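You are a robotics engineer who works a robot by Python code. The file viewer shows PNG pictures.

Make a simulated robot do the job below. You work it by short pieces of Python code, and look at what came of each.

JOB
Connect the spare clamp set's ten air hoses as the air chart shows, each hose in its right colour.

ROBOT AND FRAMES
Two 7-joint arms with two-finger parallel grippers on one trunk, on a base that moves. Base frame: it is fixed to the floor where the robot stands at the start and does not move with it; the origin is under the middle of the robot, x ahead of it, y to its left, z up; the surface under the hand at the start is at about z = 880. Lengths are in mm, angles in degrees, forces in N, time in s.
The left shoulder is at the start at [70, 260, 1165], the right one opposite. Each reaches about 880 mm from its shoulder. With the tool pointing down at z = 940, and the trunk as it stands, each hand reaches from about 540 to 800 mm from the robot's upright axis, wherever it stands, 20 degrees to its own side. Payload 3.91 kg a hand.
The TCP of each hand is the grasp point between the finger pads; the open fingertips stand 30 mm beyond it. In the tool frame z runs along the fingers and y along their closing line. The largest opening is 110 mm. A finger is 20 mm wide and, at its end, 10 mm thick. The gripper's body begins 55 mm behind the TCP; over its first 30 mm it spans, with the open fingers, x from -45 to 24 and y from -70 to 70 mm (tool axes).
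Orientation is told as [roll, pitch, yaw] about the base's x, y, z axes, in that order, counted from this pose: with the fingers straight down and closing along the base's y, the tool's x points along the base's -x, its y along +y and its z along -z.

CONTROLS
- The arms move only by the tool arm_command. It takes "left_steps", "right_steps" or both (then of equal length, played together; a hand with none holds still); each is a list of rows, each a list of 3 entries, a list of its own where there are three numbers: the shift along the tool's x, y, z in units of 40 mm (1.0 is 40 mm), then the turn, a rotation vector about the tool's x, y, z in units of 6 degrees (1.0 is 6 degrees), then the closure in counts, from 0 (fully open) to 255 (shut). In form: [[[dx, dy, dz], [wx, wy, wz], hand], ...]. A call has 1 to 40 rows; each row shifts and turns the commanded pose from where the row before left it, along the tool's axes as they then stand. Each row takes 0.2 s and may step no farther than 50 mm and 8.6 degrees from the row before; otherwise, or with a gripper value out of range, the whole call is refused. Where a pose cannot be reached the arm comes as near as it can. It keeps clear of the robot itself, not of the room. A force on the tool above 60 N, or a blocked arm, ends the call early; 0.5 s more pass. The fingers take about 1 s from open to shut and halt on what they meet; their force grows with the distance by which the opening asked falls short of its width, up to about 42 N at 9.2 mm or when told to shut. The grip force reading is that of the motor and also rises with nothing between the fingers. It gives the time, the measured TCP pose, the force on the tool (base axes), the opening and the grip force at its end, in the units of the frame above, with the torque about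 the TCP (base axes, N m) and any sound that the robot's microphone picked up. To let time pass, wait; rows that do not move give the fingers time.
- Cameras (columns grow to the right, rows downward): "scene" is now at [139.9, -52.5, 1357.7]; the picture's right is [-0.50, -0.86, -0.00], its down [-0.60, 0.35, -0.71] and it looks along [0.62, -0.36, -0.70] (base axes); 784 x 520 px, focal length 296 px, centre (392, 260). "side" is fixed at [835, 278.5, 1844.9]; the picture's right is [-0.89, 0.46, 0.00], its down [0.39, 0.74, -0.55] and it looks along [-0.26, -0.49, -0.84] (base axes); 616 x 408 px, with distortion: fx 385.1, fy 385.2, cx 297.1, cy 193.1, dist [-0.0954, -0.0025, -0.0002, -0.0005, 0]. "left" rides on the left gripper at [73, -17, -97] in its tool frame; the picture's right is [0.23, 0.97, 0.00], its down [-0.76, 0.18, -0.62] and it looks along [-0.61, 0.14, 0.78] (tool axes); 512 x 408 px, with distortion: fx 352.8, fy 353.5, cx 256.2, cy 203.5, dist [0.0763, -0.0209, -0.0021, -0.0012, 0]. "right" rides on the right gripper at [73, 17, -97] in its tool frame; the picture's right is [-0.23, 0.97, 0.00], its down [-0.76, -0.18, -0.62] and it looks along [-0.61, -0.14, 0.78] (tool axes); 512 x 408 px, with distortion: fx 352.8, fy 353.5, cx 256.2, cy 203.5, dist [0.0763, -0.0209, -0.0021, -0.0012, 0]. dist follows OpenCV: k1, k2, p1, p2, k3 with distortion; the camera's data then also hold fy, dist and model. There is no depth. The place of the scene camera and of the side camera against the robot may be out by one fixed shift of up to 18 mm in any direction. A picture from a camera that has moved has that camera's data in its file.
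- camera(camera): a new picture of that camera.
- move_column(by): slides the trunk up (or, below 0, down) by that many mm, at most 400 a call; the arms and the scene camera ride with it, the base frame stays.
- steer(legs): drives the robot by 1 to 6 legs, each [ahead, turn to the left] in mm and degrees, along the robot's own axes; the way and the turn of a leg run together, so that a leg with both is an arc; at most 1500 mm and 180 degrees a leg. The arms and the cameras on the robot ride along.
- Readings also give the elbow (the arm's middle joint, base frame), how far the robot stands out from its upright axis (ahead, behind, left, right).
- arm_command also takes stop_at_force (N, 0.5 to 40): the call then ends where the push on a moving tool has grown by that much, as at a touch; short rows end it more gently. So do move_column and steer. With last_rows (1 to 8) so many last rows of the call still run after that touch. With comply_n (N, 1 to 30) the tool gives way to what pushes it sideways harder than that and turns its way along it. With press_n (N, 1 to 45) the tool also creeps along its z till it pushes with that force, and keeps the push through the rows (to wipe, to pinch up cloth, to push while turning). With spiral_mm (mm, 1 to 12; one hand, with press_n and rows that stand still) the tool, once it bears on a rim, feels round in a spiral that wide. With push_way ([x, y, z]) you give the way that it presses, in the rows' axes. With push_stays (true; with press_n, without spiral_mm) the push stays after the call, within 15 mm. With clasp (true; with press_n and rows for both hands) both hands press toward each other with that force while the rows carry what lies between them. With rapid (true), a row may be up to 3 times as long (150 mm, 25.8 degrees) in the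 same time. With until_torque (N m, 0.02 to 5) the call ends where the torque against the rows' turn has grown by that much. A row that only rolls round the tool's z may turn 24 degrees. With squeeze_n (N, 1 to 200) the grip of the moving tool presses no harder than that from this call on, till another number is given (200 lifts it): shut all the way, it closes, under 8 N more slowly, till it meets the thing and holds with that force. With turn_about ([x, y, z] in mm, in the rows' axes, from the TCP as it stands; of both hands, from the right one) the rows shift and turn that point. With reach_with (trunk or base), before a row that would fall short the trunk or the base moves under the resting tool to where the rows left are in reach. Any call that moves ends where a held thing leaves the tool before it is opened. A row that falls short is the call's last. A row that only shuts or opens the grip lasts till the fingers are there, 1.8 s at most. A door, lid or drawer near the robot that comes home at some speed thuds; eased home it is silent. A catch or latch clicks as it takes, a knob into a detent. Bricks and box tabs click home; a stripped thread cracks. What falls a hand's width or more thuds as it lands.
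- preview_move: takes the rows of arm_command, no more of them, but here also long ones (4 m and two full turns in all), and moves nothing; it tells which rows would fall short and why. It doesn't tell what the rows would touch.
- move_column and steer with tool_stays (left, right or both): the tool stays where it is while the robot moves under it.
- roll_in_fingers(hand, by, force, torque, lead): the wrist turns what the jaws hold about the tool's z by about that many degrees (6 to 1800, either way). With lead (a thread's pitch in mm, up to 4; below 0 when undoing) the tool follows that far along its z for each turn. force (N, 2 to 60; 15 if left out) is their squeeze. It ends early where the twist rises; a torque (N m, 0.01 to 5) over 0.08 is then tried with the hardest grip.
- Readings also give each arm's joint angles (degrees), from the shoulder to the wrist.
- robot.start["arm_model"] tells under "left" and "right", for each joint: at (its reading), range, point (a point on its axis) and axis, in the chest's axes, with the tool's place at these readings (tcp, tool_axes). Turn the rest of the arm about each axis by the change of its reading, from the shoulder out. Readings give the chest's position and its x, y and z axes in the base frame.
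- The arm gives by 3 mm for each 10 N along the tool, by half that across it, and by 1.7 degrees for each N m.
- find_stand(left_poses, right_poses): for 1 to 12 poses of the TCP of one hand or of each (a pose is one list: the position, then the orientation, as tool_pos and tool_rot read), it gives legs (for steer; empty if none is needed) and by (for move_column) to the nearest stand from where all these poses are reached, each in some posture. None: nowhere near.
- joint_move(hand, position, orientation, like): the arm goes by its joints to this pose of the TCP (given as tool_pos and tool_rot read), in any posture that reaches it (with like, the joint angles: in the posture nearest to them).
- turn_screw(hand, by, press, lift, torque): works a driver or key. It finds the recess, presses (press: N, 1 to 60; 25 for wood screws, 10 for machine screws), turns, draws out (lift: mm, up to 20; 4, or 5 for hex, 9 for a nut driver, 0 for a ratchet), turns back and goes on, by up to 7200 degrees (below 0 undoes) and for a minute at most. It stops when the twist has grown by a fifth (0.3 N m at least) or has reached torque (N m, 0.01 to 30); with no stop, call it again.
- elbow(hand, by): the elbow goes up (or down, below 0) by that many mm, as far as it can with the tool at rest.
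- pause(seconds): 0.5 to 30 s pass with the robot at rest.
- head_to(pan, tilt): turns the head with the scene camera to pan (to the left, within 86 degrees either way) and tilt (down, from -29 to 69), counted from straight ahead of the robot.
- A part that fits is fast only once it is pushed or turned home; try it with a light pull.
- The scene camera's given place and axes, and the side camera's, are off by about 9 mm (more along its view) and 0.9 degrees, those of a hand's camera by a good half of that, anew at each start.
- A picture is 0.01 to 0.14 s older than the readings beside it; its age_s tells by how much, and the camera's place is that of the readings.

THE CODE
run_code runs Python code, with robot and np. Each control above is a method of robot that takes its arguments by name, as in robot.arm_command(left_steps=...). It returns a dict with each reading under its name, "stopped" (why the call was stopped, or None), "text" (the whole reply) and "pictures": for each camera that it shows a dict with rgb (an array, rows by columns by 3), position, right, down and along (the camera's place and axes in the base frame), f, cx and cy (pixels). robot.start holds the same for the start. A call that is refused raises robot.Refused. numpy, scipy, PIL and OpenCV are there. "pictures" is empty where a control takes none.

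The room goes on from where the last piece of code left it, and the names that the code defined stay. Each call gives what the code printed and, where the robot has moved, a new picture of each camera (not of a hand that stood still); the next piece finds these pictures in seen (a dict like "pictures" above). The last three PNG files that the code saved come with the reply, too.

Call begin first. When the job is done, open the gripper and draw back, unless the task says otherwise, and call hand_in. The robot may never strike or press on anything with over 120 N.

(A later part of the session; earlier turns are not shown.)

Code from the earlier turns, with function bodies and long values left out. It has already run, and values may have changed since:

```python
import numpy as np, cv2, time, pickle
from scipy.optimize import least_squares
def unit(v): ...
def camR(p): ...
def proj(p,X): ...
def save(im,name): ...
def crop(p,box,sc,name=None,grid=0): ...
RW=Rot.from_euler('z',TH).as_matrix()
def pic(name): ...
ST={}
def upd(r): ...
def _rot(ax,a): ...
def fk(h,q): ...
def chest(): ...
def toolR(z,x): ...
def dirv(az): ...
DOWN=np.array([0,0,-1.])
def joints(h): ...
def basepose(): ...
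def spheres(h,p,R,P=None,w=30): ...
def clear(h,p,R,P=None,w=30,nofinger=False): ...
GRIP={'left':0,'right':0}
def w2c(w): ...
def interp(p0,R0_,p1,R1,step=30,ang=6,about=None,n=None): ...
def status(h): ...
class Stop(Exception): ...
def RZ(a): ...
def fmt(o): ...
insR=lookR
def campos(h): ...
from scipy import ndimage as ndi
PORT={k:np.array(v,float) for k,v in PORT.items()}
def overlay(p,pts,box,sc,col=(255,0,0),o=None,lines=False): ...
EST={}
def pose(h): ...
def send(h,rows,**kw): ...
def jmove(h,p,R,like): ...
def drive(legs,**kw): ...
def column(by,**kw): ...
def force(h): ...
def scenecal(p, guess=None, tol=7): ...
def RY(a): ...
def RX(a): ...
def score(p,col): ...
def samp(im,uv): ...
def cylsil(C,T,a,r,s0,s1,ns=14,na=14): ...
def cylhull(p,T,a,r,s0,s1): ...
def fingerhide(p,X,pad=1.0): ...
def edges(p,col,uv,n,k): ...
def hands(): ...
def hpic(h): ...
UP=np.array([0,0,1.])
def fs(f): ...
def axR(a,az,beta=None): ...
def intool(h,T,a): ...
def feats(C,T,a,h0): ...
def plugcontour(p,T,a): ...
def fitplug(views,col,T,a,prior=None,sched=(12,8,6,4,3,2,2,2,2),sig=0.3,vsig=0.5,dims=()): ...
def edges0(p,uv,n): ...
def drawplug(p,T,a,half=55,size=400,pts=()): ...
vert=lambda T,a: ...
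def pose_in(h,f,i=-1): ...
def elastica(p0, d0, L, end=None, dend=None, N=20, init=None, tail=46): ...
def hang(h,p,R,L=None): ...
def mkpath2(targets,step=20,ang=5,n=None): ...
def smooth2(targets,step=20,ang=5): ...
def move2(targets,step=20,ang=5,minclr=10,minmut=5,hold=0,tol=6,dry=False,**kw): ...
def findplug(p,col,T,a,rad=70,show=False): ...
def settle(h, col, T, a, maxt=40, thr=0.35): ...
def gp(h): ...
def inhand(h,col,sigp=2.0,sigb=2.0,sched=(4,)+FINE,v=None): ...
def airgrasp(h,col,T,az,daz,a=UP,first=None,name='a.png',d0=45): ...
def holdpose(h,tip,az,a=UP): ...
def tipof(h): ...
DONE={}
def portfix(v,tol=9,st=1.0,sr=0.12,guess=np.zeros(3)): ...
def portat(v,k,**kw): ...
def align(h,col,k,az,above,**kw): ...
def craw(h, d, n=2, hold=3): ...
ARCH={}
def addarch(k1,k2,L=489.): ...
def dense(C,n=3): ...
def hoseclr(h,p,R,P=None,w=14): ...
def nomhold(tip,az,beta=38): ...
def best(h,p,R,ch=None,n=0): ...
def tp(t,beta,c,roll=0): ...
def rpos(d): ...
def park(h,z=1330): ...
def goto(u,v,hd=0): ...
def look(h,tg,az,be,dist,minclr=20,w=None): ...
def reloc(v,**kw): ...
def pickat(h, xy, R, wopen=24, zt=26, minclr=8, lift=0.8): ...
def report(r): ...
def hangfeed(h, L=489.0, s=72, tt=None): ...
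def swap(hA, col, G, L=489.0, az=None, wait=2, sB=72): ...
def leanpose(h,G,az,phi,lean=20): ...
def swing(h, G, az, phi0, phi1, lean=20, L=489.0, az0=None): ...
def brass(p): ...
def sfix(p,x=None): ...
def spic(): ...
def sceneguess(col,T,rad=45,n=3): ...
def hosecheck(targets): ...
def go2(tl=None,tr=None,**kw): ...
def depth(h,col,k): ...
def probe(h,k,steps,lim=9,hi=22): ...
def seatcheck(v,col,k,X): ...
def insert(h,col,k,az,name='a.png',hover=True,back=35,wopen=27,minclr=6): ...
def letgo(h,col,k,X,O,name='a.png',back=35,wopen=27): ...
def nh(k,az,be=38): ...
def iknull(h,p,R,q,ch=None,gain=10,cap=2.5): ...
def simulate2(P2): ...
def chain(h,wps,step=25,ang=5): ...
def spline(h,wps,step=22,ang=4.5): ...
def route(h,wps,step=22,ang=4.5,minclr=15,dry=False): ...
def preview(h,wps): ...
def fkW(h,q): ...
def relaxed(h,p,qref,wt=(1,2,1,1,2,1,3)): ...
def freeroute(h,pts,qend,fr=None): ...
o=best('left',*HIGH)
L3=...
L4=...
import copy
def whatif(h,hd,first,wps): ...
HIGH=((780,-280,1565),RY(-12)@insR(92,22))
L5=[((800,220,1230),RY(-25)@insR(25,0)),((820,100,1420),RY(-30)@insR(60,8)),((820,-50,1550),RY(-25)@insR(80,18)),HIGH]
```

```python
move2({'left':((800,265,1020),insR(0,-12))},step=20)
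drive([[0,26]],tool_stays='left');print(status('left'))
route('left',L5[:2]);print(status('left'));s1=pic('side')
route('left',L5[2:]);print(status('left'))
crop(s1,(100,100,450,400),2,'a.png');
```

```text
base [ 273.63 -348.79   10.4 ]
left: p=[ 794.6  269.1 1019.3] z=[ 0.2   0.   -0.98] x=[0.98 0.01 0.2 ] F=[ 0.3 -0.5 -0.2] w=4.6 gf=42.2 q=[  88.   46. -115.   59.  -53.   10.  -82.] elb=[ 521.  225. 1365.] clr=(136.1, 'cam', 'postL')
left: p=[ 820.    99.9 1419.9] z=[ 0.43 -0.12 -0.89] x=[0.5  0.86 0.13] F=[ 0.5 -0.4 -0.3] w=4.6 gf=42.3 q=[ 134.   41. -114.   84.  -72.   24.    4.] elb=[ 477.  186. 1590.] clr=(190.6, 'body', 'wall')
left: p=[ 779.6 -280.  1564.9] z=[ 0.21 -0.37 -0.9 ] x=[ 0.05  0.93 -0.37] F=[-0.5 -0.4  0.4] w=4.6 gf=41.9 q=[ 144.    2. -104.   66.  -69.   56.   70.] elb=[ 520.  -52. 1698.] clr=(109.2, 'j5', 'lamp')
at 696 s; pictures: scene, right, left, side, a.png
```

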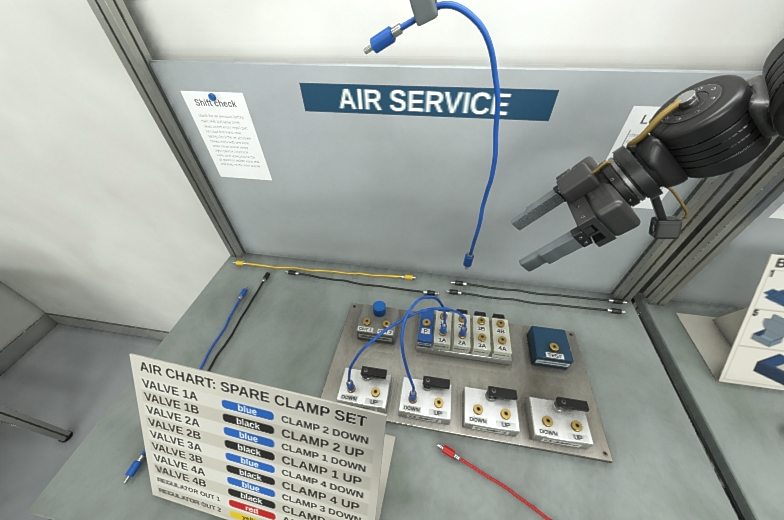

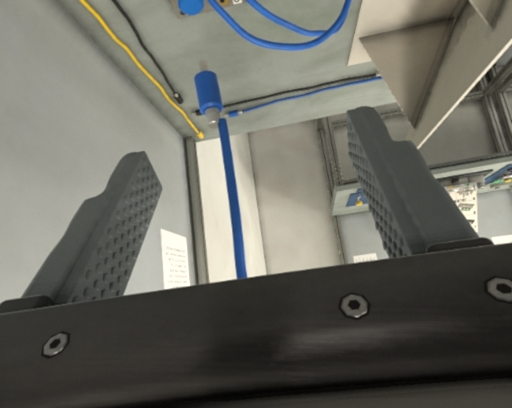

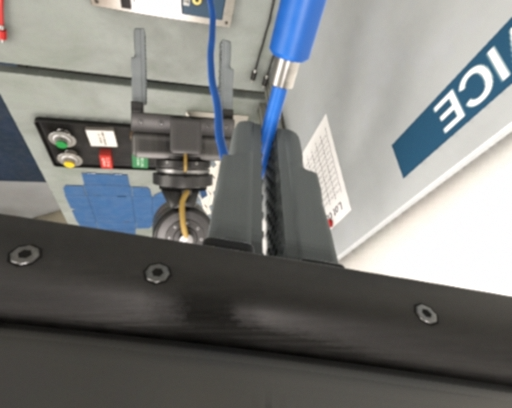

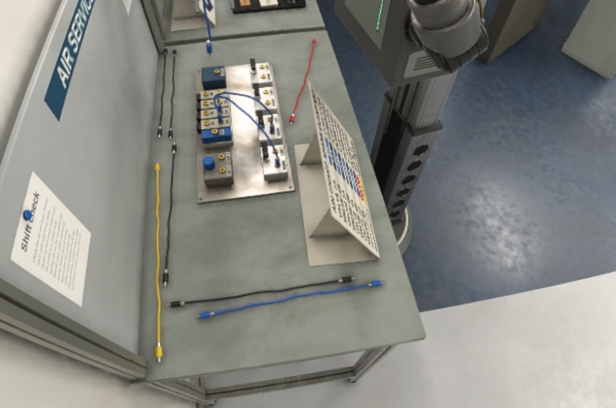

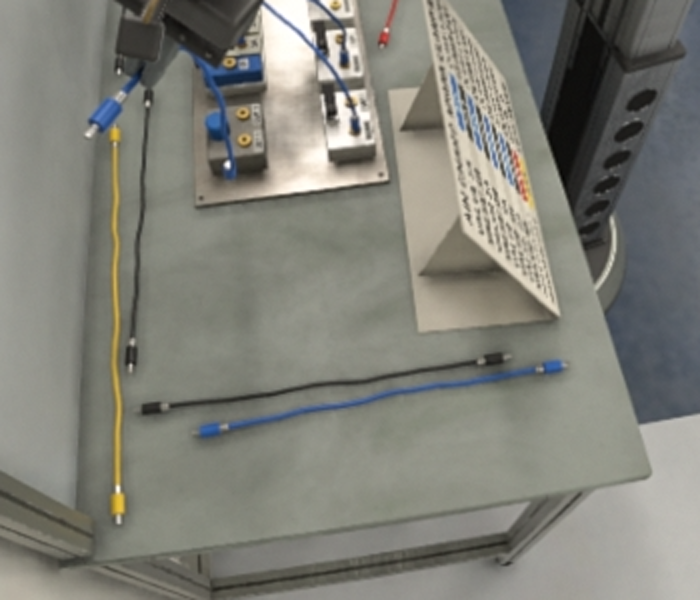

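```python
drive([[0,-24]])
move2({'left':((780,-430,1555),RY(-10)@insR(85,22))},step=15,ang=3)
upd(robot.pause(seconds=12))
Tg=hangfeed('left')+[0,8,-10];T,s_=sceneguess('blue',Tg)
airgrasp('right','blue',T,-100,-30,d0=60)
```

```text
base [ 265.55 -344.7   -14.  ]
  scene guess [[758.3, -537.6, 1166.9, 0.9], [758.8, -535.9, 1166.9, 0.9], [761.2, -536.8, 1166.9, 0.9]]
  settled 14s spread 0.19 score 1.16 T=[ 766.8 -537.9 1168.6] a=[-0.02  0.03  1.  ] n=[63] med=0.09 inl=0.94
  settled 11s spread 0.12 score 1.03 T=[ 765.  -535.4 1167.2] a=[-0.01  0.01  1.  ] n=[55] med=0.15 inl=0.96
  2 views T=[ 764.6 -539.  1169.3] a=[-0.01  0.04  1.  ] n=[64, 58] med=0.09 inl=0.93 0.6
  3 views T=[ 764.5 -538.8 1169.2] a=[-0.01  0.03  1.  ] n=[64, 58, 62] med=0.12 inl=0.91 0.7
  in tool: centre [ 4.35  1.07 23.7 ] beta 37.6 ay 0.004
  inhand right: centre [ 4.55  0.48 23.73] beta 37.3 ay 0.004 tip [19.08  0.39 42.82] n=[44] med=0.14 inl=0.91
right: p=[ 762.6 -548.5 1214.3] z=[ 0.11  0.57 -0.81] x=[-0.13 -0.8  -0.58] F=[-0.8  0.1 -0.1] w=13.0 gf=42.2 q=[ 96.  32. -91. 103. -56.  17.  73.] elb=[ 559. -868. 1429.] clr=(213.7, 'body', 'wall')
at 755 s; pictures: scene, right, left, side, a.png
```

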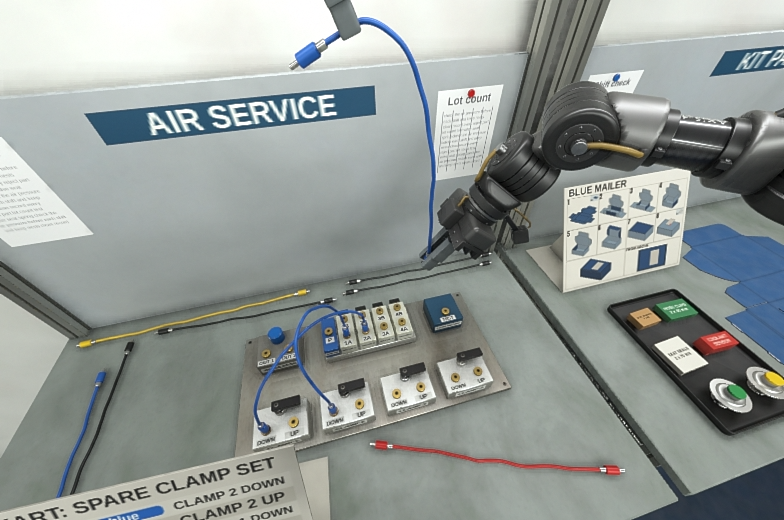

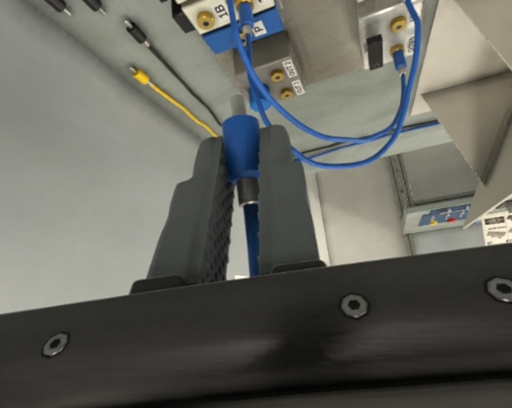

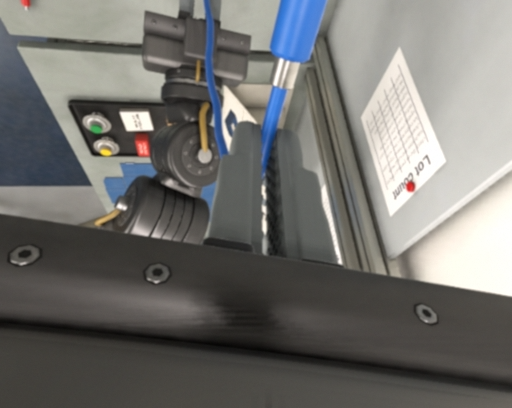

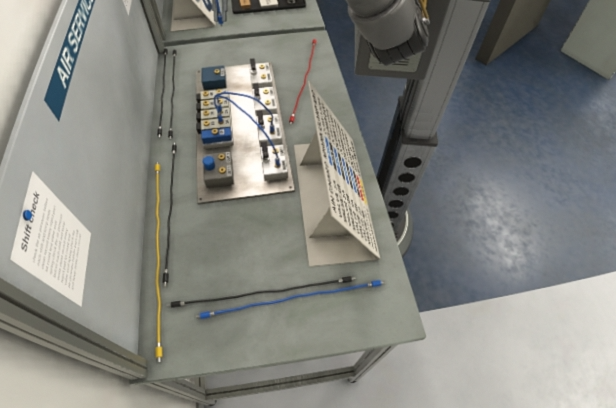

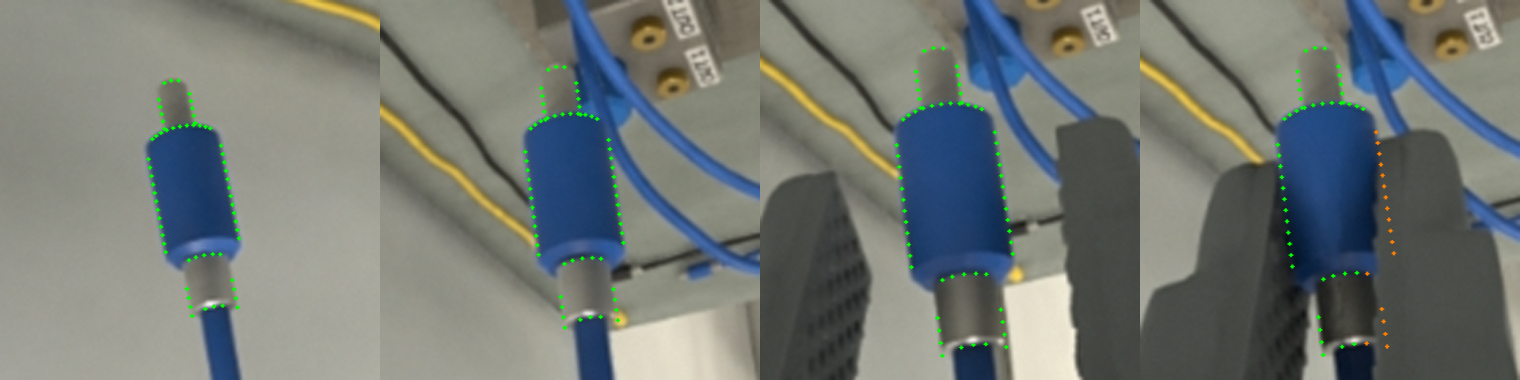

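```python
Tg=swap('right','blue',(790,-550,1510))
p,R=pose('left');move2({'left':(p+[-10,90,40],insR(80,45))})
Tg=swing('right',(815,-570,1510),-110,90,175,az0=-90);print(Tg,status('right'))
upd(robot.pause(seconds=12))
Tg=np.array([815,-570,Tg[2]])+115*dirv(145)
T,s_=sceneguess('blue',Tg,rad=60);save(drawplug(s_,T,UP,60,400,[Tg+24*UP]),'b.png')
airgrasp('left','blue',T,65,30,d0=70)
```

```text
[ 691.88 -558.79 1170.37] right: p=[ 804.6 -579.8 1529.5] z=[ 0.46  0.55 -0.7 ] x=[-0.05 -0.77 -0.64] F=[ 0.3  0.2 -0.4] w=13.3 gf=42.2 q=[131.  31. -94.  88. -56.  32.  80.] elb=[ 486. -841. 1615.] clr=(180.2, 'j5', 'lamp')
  scene guess [[753.7, -472.1, 1170.4, 0.7], [753.7, -472.1, 1170.4, 0.7], [753.7, -472.1, 1170.4, 0.7]]
  settled 3s spread 0.18 score 0.91 T=[ 755.8 -485.8 1170. ] a=[-0.11 -0.02  0.99] n=[52] med=0.14 inl=0.96
  settled 3s spread 0.15 score 1.17 T=[ 754.8 -477.9 1174.1] a=[-0.15 -0.03  0.99] n=[62] med=0.07 inl=0.97
  2 views T=[ 755.2 -477.6 1174.4] a=[-0.15 -0.02  0.99] n=[58, 61] med=0.11 inl=0.96 0.2
  3 views T=[ 755.2 -477.2 1174.9] a=[-0.15 -0.02  0.99] n=[57, 62, 62] med=0.12 inl=0.96 0.3
  in tool: centre [ 4.    1.05 23.18] beta 37.8 ay -0.0
  inhand left: centre [ 3.72  1.02 24.19] beta 38.2 ay -0.002 tip [18.57  1.06 43.04] n=[38] med=0.1 inl=0.95
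left: p=[ 752.3 -466.5 1220.7] z=[-0.13 -0.54 -0.83] x=[ 0.42  0.73 -0.54] F=[ 0.2 -0.3  0.3] w=13.0 gf=42.1 q=[ 106.   22. -105.  108.  -42.   12.   80.] elb=[ 768.  -90. 1484.] clr=(198.4, 'upper', 'chart')
at 819 s; pictures: scene, right, left, side, b.png, a.png
```

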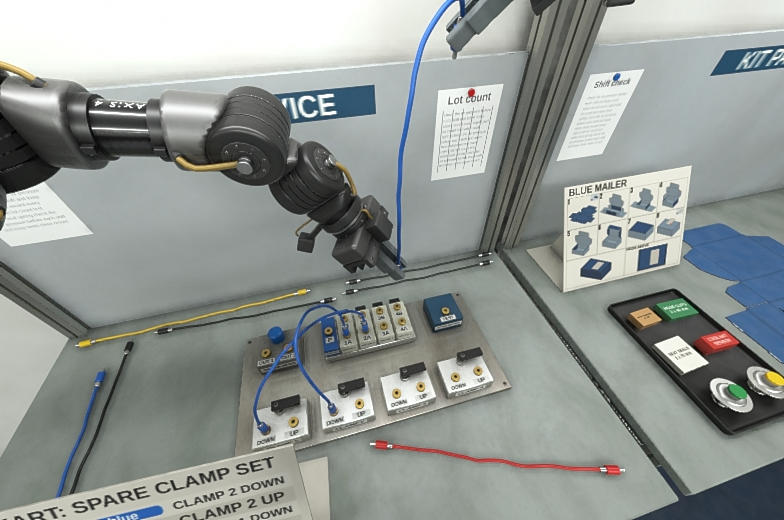

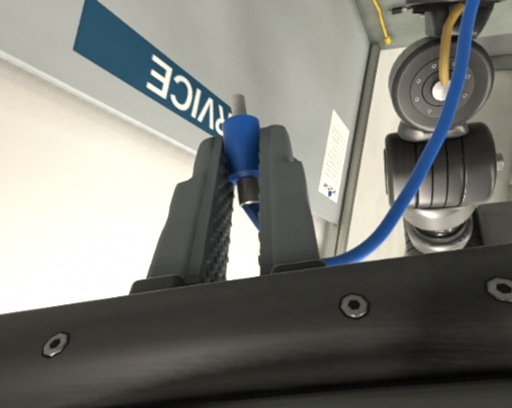

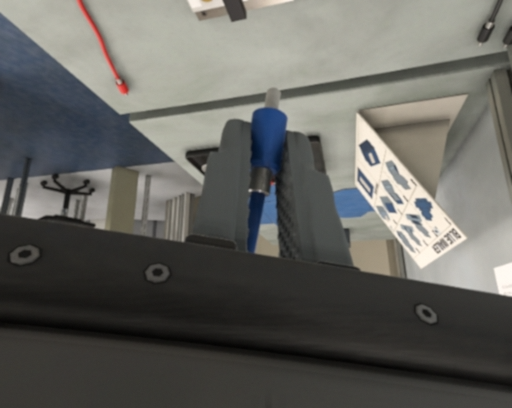

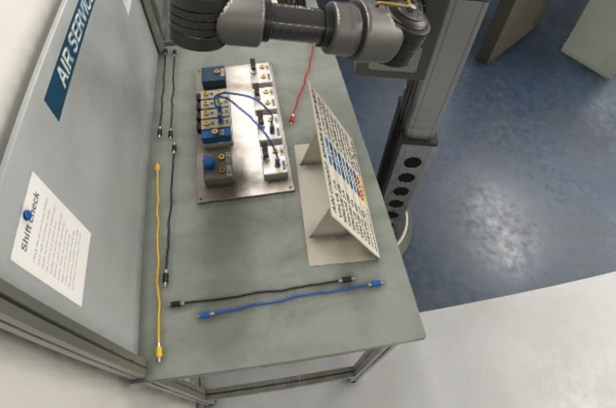

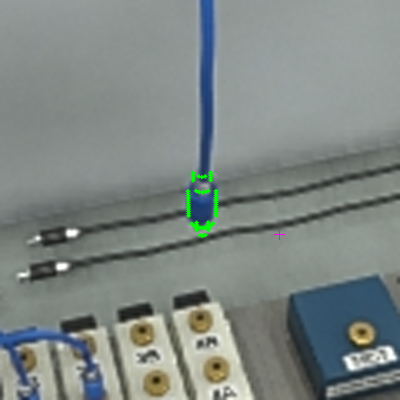

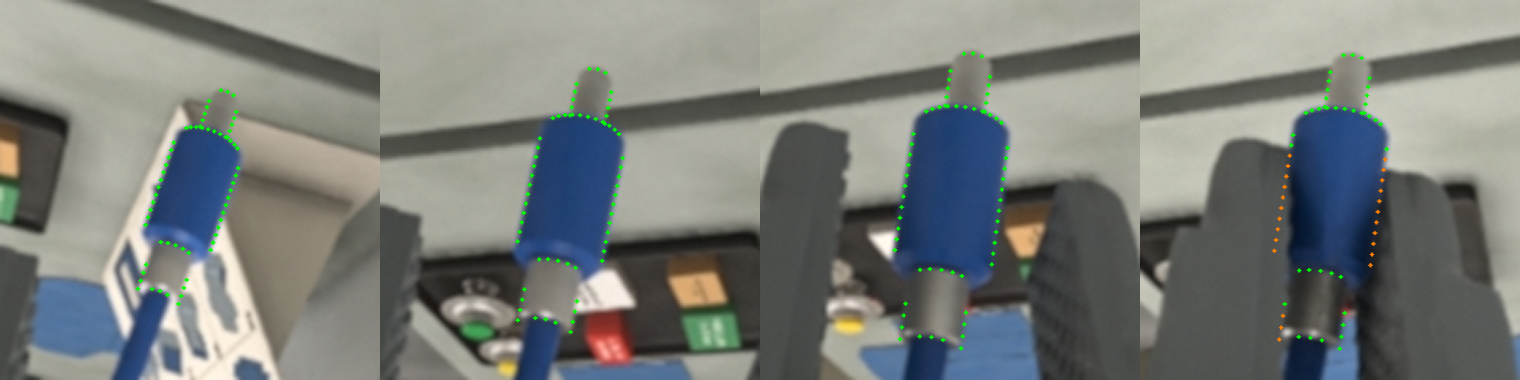

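```python
go2(holdpose('left',(660,-500,1150),95),holdpose('right',(830,-530,1220),-92))
go2(holdpose('left',PORT['C4D']+[0,5,90],112),holdpose('right',PORT['3A']+[5,-20,70],-88),hold=2)
v=hpic('right');reloc(v);v=hpic('left');portat(v,'C4D',tol=14,st=4)
print(status('left'));print(status('right'))
```

```text
hose clr left ((94, 'cam', '1A-C2D'), 21) / 44
  hose clr right ((217, 'finger', '1A-C2D'), 43) / 44
  hose clr left ((102, 'cam', '1A-C2D'), 12) / 35
  hose clr right ((63, 'finger', '2A-C1D'), 33) / 35
reloc [-1.2 -0.8  0. ] 0.0 4
  port C4D: shift [2.33 1.79 1.44] from ['L'] err [0.]
left: p=[ 645.  -562.6 1067.8] z=[ 0.23 -0.57 -0.79] x=[-0.3   0.73 -0.62] F=[ 0.3  0.5 -0.3] w=13.0 gf=42.0 q=[  89.   -4. -112.  112.  -46.  -41.  140.] elb=[ 756. -255. 1372.] clr=(113.7, 'j6', 'chart')
right: p=[ 814.7 -486.3 1065.9] z=[-0.02  0.6  -0.8 ] x=[ 0.02 -0.8  -0.6 ] F=[ 0.3  0.1 -1.1] w=13.3 gf=41.8 q=[  89.   14. -112.   77.  -38.   27.   57.] elb=[ 627. -767. 1367.] clr=(137.7, 'cam', 'leak')
at 831 s; pictures: scene, right, left, side
```

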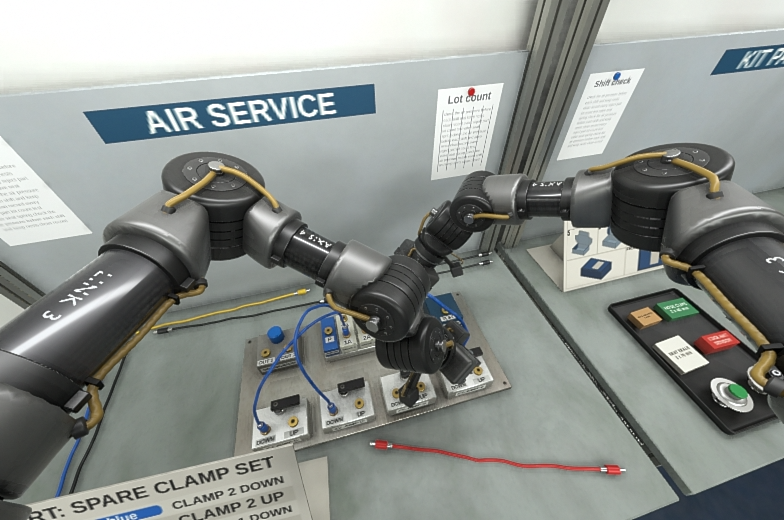

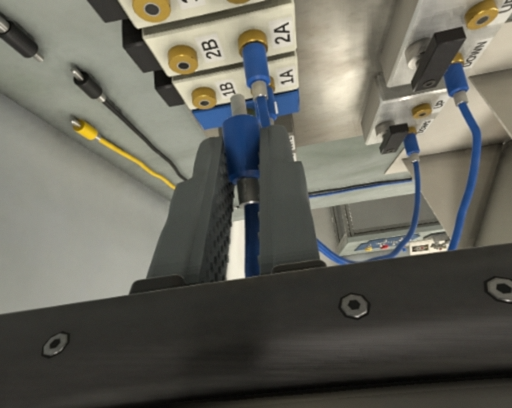

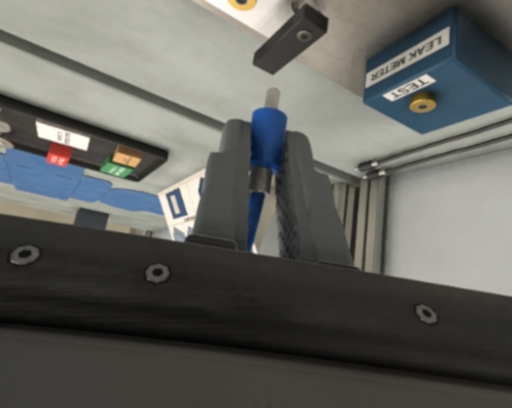

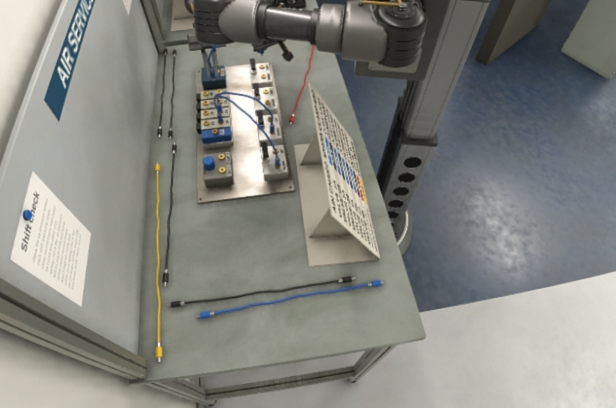

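```python
insert('left','blue','C4D',112)
p,R=pose('left');go2((p+[-25,50,70],R),None);p,R=pose('left');go2((p+[40,150,190],insR(100,38)),None,step=25)
```

```text
inhand left: centre [ 3.71  1.03 24.2 ] beta 38.1 ay -0.002 tip [18.53  1.08 43.08] n=[37] med=0.11 inl=0.95
  port C4D: shift [2.54 1.18 1.17] from ['C4D', 'C4U'] err [0.1 0.1]
  tip-port [-2.58 -1.23 20.46] tilt [-0.1  0.1]
  inhand left: centre [ 3.7   1.02 24.26] beta 38.1 ay -0.004 tip [18.5   1.12 43.16] n=[36] med=0.08 inl=1.0
  port C4D: shift [2.27 1.2  0.95] from ['C4D'] err [0.]
  tip-port [ 0.34 -0.07  7.17] tilt [-0.2  0. ]
   >> ['heard: snap']
   in:1.8/2N push:6.5/4N push:6.6/9N push:10.9/9N push:11.2/10N push:11.2/16N push:11.2/21N ease:11.1/0N [ 1.1 -2.4  0.1]
  seated C4D blue
  hose clr left ((16, 'finger', 'plugC4D'), 0) / 16
  hose clr left ((65, 'body', '1A-C2D'), 15) / 41
Traceback (most recent call last):
  File "code77", line 3, in <module>
    p,R=pose('left');go2((p+[-25,50,70],R),None);p,R=pose('left');go2((p+[40,150,190],insR(100,38)),None,step=25)
                                                                  ~~~^^^^^^^^^^^^^^^^^^^^^^^^^^^^^^^^^^^^^^^^^^^^
  File "code56", line 7, in go2
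    T={h:t for h,t in(('left',tl),('right',tr)) if t is not None};hosecheck(T);return move2(T,**kw)
                                                                                      ~~~~~^^^^^^^^
  File "code37", line 36, in move2
    if sm['mut'][0]<minmut or any(sm[h]['clr'][0]<minclr or sm[h]['err']>8 for h in P2): raise Stop('check: '+str(sm))
                                                                                         ^^^^^^^^^^^^^^^^^^^^^^^^^^^^^
Stop: check: {'left': {'err': 19.9, 'clr': (12.7, 'cam', 'chart', 7), 'jm': 1, 'q': array([ 141.,   22., -146.,  143.,   -5.,  -11.,  124.]), 'elb': array([ 671.,  -51., 1653.])}, 'mut': (77.1, 'body', 'body', 0)}
at 853 s; pictures: scene, left, side, a.png
```

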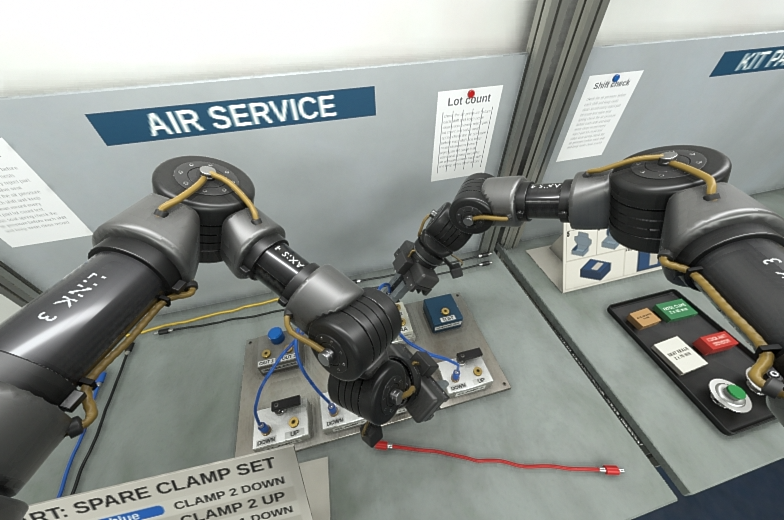

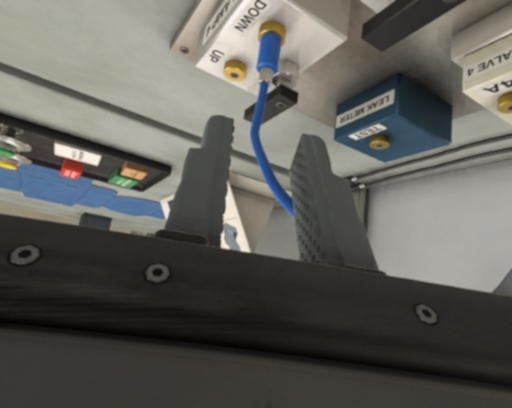

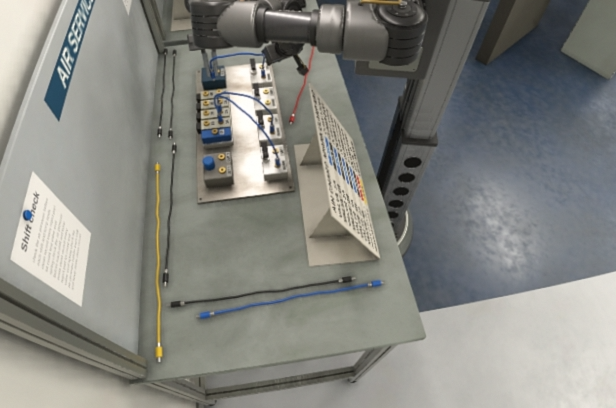

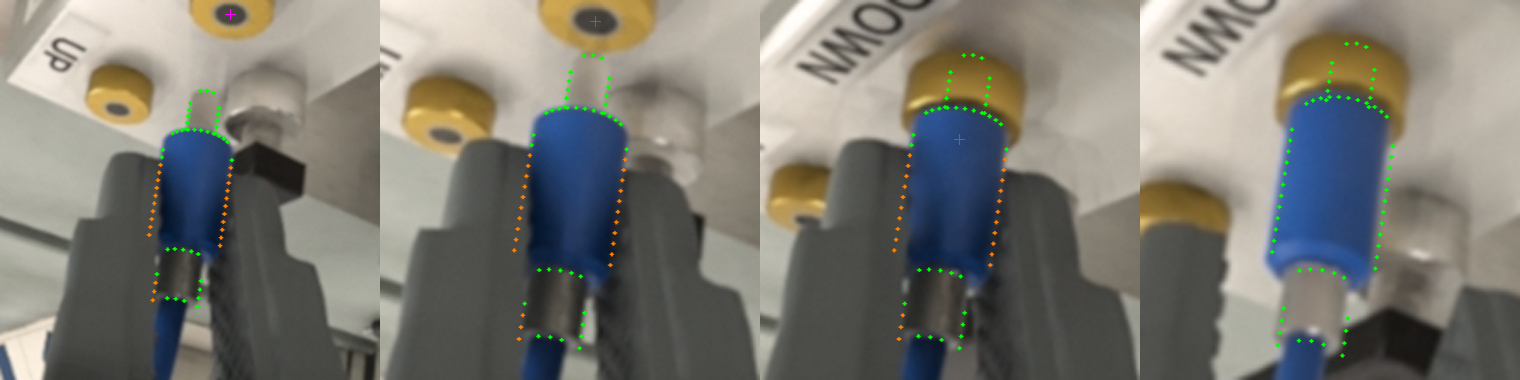

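```python
p,R=pose('left');route('left',[((640,-490,1200),insR(100,30)),((720,-380,1300),insR(90,35)),park('left',1330)]);print(status('left'))
insert('right','blue','3A',-88)
```

```text
left: p=[ 769.7 -264.4 1329.9] z=[-0.04 -0.61 -0.79] x=[ 0.05  0.79 -0.61] F=[-0.3 -0.1  0.7] w=27.1 gf=0.0 q=[118.  55. -97. 122. -54.  26.  93.] elb=[ 681.  122. 1505.] clr=(198.0, 'body', 'wall')
  inhand right: centre [ 4.65  0.61 23.6 ] beta 37.6 ay 0.002 tip [19.29  0.57 42.62] n=[40] med=0.24 inl=0.8
  port 3A: shift [ 1.04  0.25 -0.86] from ['2B', '3A', '3B'] err [0.2 0.1 0.1]
  tip-port [-1.5  -0.61 22.91] tilt [0.1 0.3]
  inhand right: centre [ 4.71  0.67 23.5 ] beta 37.5 ay -0.001 tip [19.3   0.7  42.56] n=[37] med=0.18 inl=1.0
  port 3A: shift [ 0.29  0.38 -1.07] from ['2B', '3A', '3B', '4B'] err [0.2 0.1 0.2 0.1]
  tip-port [ 0.62 -0.18  7.25] tilt [ 0.2 -0.1]
   >> ['heard: snap']
   in:3.0/3N push:5.3/6N push:7.2/10N push:10.2/9N push:11.8/11N push:11.8/16N push:11.8/17N ease:11.8/6N ease:11.7/3N [ 0.9 -0.3  2.6]
  seated 3A blue
at 881 s; pictures: scene, right, left, side, a.png
```

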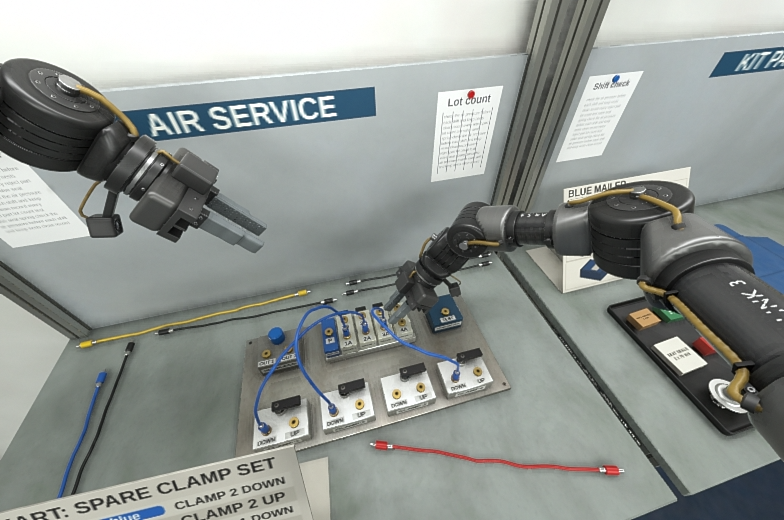

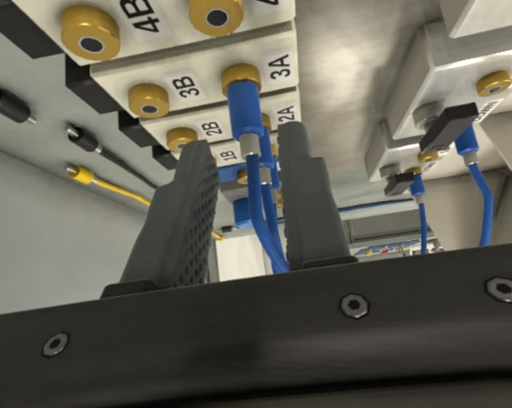

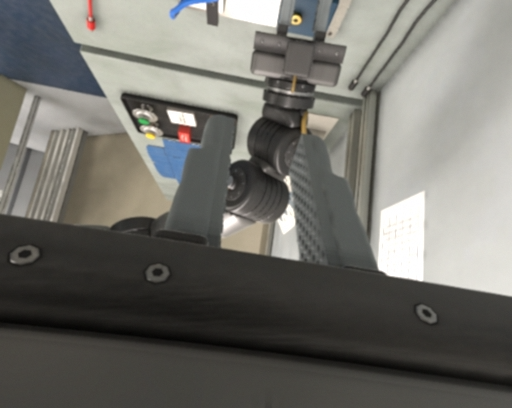

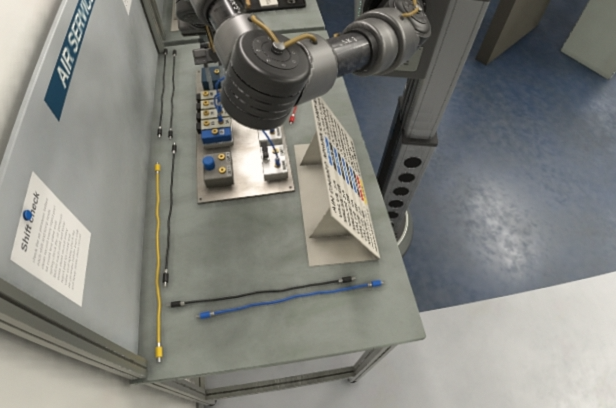

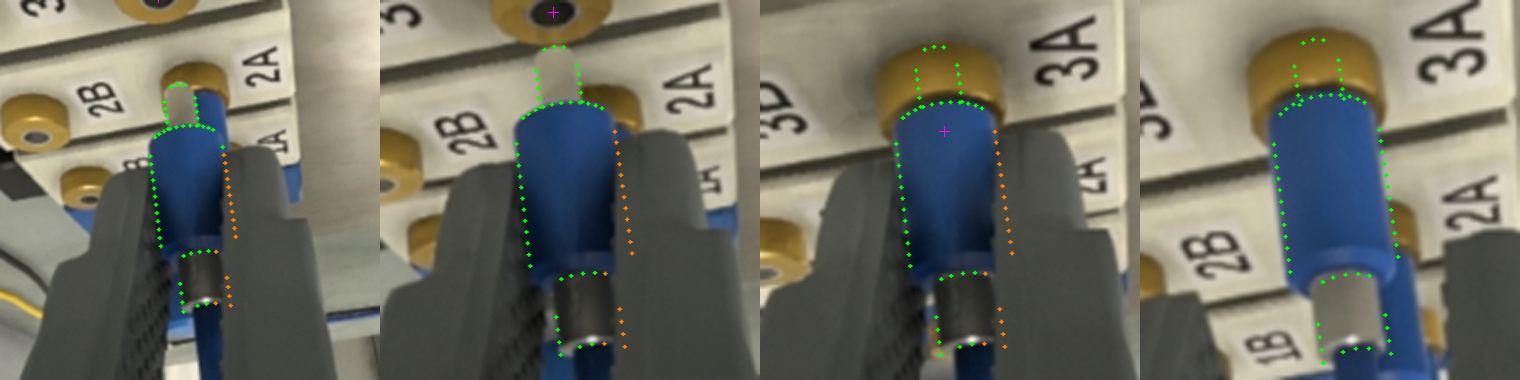

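```python
addarch('3A','C4D')
p,R=pose('right');go2(None,(p+[25,-70,70],R));p,R=pose('right');go2(None,(p+[-40,-40,170],insR(-100,15)),step=25)
move2({'left':((800,-120,1330),insR(80,30))},step=30)
def topview(h,u,v,z=1420,az=None,be=-15):
    az=(-100 if h=='right' else 80) if az is None else az;R=insR(az,be);p=np.array([u,v,z])-R@campos(h);GRIP[h]=0
    move2({h:(p,R)},step=30,ang=6,hold=3,minclr=30);return hpic(h)
try: tv=topview('right',740,-560,1400,be=-8)
except Stop as e: print(e);tv=topview('right',740,-600,1400,be=0)
sc=spic()
def showarch(v,box,s_):
    o=crop(v,box,s_)
    for k,C in ARCH.items(): overlay(v,C,box,s_,(255,0,255),o,True)
    return o
save(np.hstack([showarch(tv,(60,0,460,290),2),showarch(sc,(230,280,520,480),2.9)]),'a.png')
```

```text
hose clr right ((5, 'body', '3A-C4D'), 0) / 20
  hose clr right ((66, 'body', '3A-C4D'), 0) / 30
at 892 s; pictures: scene, right, left, side, a.png
```

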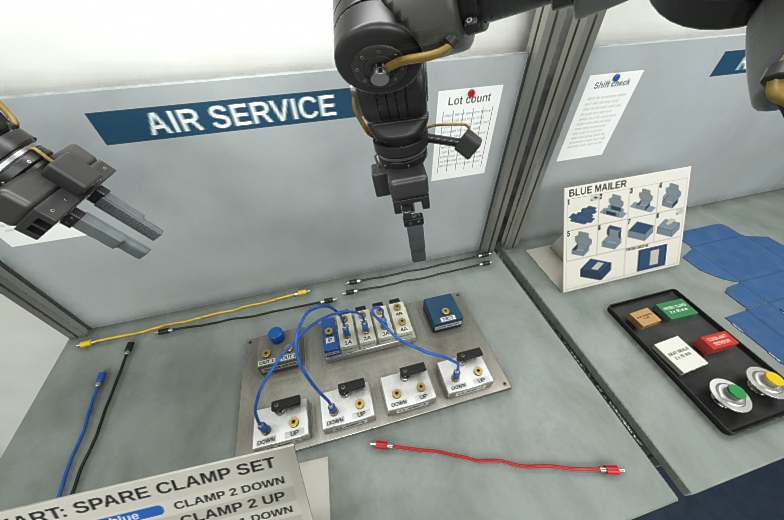

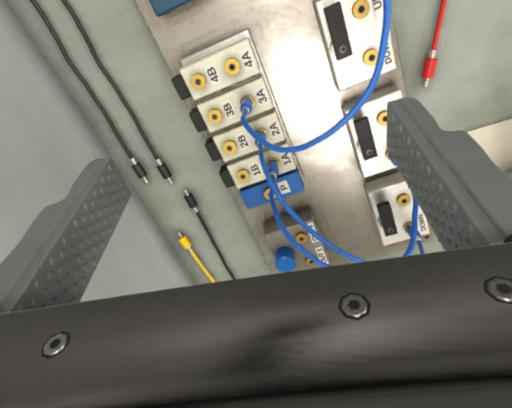

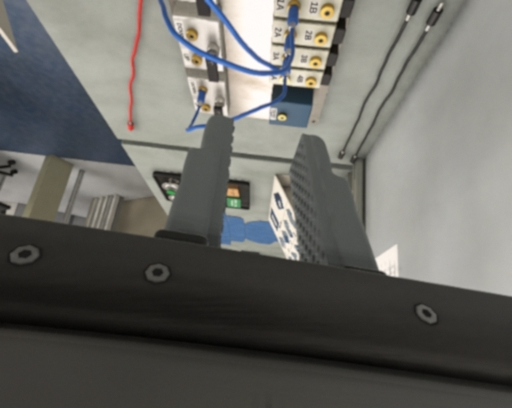

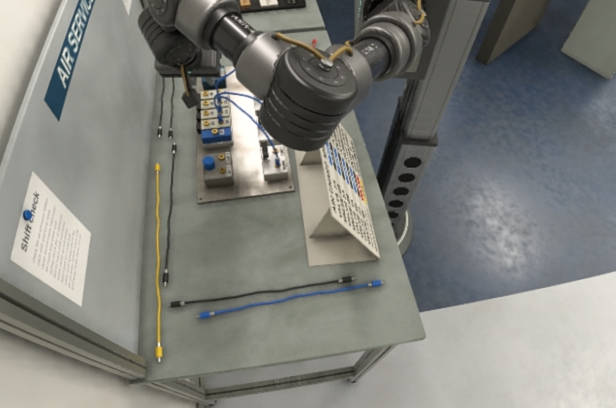

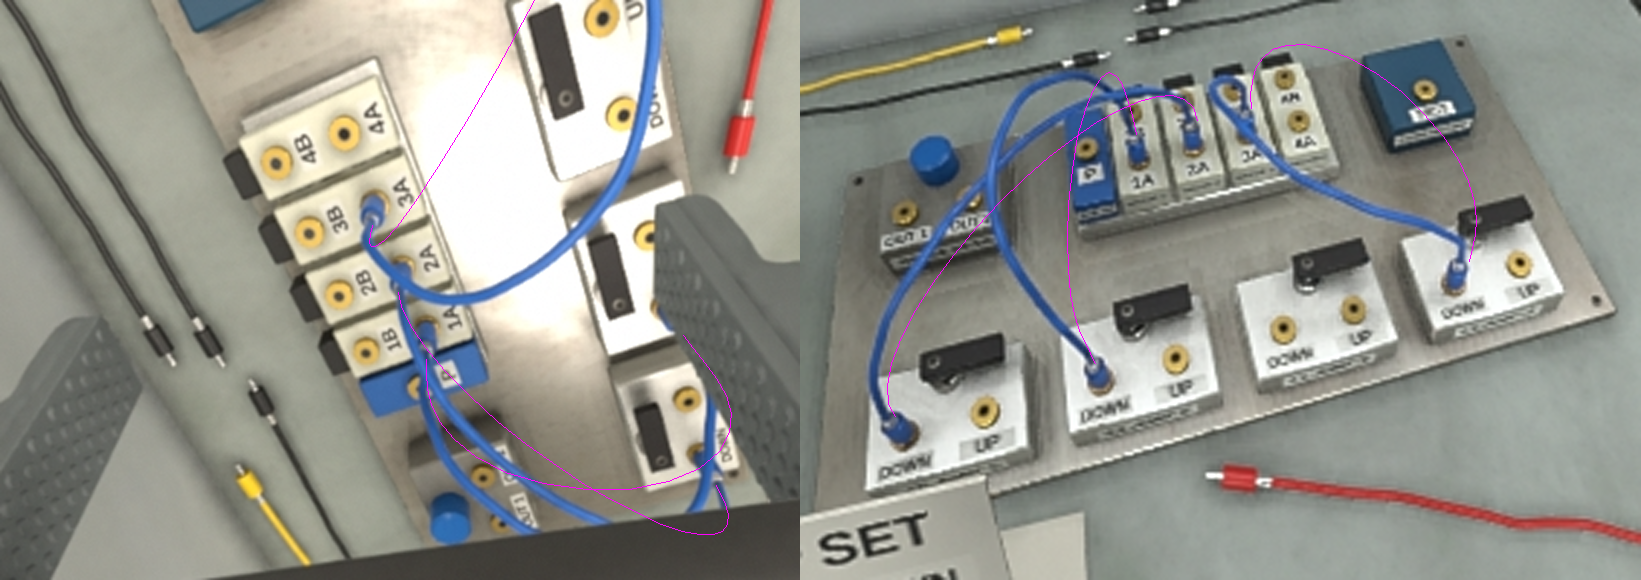

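```python
lib21=r'''
def dtmap(v,col):
    key='_dt'+col
    if key not in v:
        m=score(v,col)>(0.45 if col!='black' else 0.3);ins=ndi.distance_transform_edt(m);out=ndi.distance_transform_edt(~m)
        v[key]=cv2.GaussianBlur((out+np.clip(1.5-ins,0,1.5)*.6+(ins>9)*3).astype(np.float32),(0,0),1.0)
    return v[key]
def fitarch(key,col,views,L=489.,starts=(-40,-20,0,20,40),usecur=True):
    k1,k2=key.split('-');A=PORT[k1]+[0,0,34];Bp=PORT[k2]+[0,0,34];C0,u=elastica(A,UP,L-92,Bp,DOWN);N=len(C0)-1;ds=(L-92)/N;ax=unit(Bp-A);best=None
    inits=[C0+np.outer(np.sin(np.linspace(0,np.pi,N+1))**1.0,np.ones(3))*((C0-A)@_rot(ax,np.radians(a_)).T+A-C0) for a_ in starts]
    if usecur and key in ARCH: inits.append(ARCH[key]+np.linspace(A-ARCH[key][0],Bp-ARCH[key][-1],N+1))
    def vis(v,X):
        uv=proj(v,X);H,W_=v['rgb'].shape[:2];c=(X-v['position'])@camR(v).T
        return (uv[:,0]>1)&(uv[:,0]<W_-2)&(uv[:,1]>1)&(uv[:,1]<H-2)&(c[:,2]>30)&(np.hypot(c[:,0],c[:,1])<1.8*c[:,2])&~fingerhide(v,X,3)
    for C in inits:
        for sc_ in (8,3):
            X=dense(C,2);V=[vis(v,X) for v in views]
            def res(x):
                Cc=np.vstack([A,x.reshape(-1,3),Bp]);d=np.diff(Cc,axis=0);n=np.linalg.norm(d,axis=1);t=np.vstack([UP,d/n[:,None],DOWN]);kap=np.diff(t,axis=0);X=dense(Cc,2)
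                im=[]
                for v,ok in zip(views,V):
                    e=samp(dtmap(v,col),proj(v,X));im.append(np.sqrt(np.log1p((e/sc_)**2))*sc_/2*ok)
                return np.r_[(n-ds)/0.7,kap.ravel()*4,np.diff(kap,axis=0).ravel()*8,np.concatenate(im)]
            r=least_squares(res,C[1:-1].ravel(),max_nfev=15,diff_step=1e-4);C=np.vstack([A,r.x.reshape(-1,3),Bp])
        cost=r.cost+sum((~ok).sum() for ok in V)*0.15
        if best is None or cost<best[0]: best=(cost,C)
    ARCH[key]=best[1];print(key,round(best[0],1),best[1][2:-1:3].round().tolist())
def planview(name=None,extra=()):
    s_=2.2;o=np.full((int(480*s_),int(640*s_),3),255,np.uint8)
    def pt(X): return (int((-90-X[1])*s_),int((1000-X[0])*s_))
    for k,X in PORT.items(): cv2.circle(o,pt(X),int(9*s_),(200,160,0),-1 if k in DONE else 2);cv2.putText(o,k,(pt(X)[0]-14,pt(X)[1]+38),0,.55,(0,0,0),1)
    for k,C in ARCH.items():
        col=dict(blue=(0,80,220),black=(0,0,0),red=(220,0,0),yellow=(200,180,0))[DONE.get(k.split('-')[0],'black')]
        cv2.polylines(o,[np.array([pt(X) for X in C])],False,col,4)
        for X in C[2:-1:4]: cv2.putText(o,str(int(X[2])),(pt(X)[0]+5,pt(X)[1]),0,.45,(200,0,200),1)
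    for h,p,R in extra:
        C,r,nm=spheres(h,p,R,None,14)
        for c,rr in zip(C,r): cv2.circle(o,pt(c),int(rr*s_),(0,160,0),1)
    o=cv2.resize(o,None,fx=.7,fy=.7,interpolation=cv2.INTER_AREA)
    if name: save(o,name)
    return o
def spic():
    p=sfix(pic('scene'));p['hands']=hands();return p
'''
open('lib21.py','w').write(lib21); exec(lib21)
tv2=topview('right',740,-650,1350,be=-5)
move2({'right':park('right',1330)},step=30)
tl=topview('left',760,-180,1360,be=0)
move2({'left':((800,-60,1330),insR(80,30))},step=30);sc=spic()
VW=[sc,tv,tv2,tl];t0=time.time()
for k in list(ARCH): fitarch(k,'blue',VW)
print(time.time()-t0)
save(np.hstack([showarch(tv2,(60,0,460,290),1.4)[:400],showarch(tl,(60,0,460,290),1.4)[:400],showarch(sc,(230,280,520,480),2)[:400]]),'a.png')
planview('b.png',[('right',*nh('4A',-80)),('left',*nh('C3D',105))]);
```

```text
2A-C1D 22.5 [[807.0, -397.0, 1021.0], [793.0, -356.0, 1062.0], [764.0, -309.0, 1081.0], [729.0, -261.0, 1082.0], [695.0, -216.0, 1064.0], [665.0, -184.0, 1024.0]]
1A-C2D 31.9 [[810.0, -358.0, 1024.0], [802.0, -336.0, 1078.0], [770.0, -304.0, 1116.0], [717.0, -280.0, 1119.0], [675.0, -281.0, 1079.0], [660.0, -295.0, 1023.0]]
3A-C4D 40.6 [[805.0, -448.0, 1023.0], [776.0, -428.0, 1069.0], [723.0, -436.0, 1091.0], [675.0, -468.0, 1084.0], [651.0, -516.0, 1061.0], [643.0, -559.0, 1021.0]]
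27.821419715881348
at 905 s; pictures: scene, right, left, side, a.png, b.png
```

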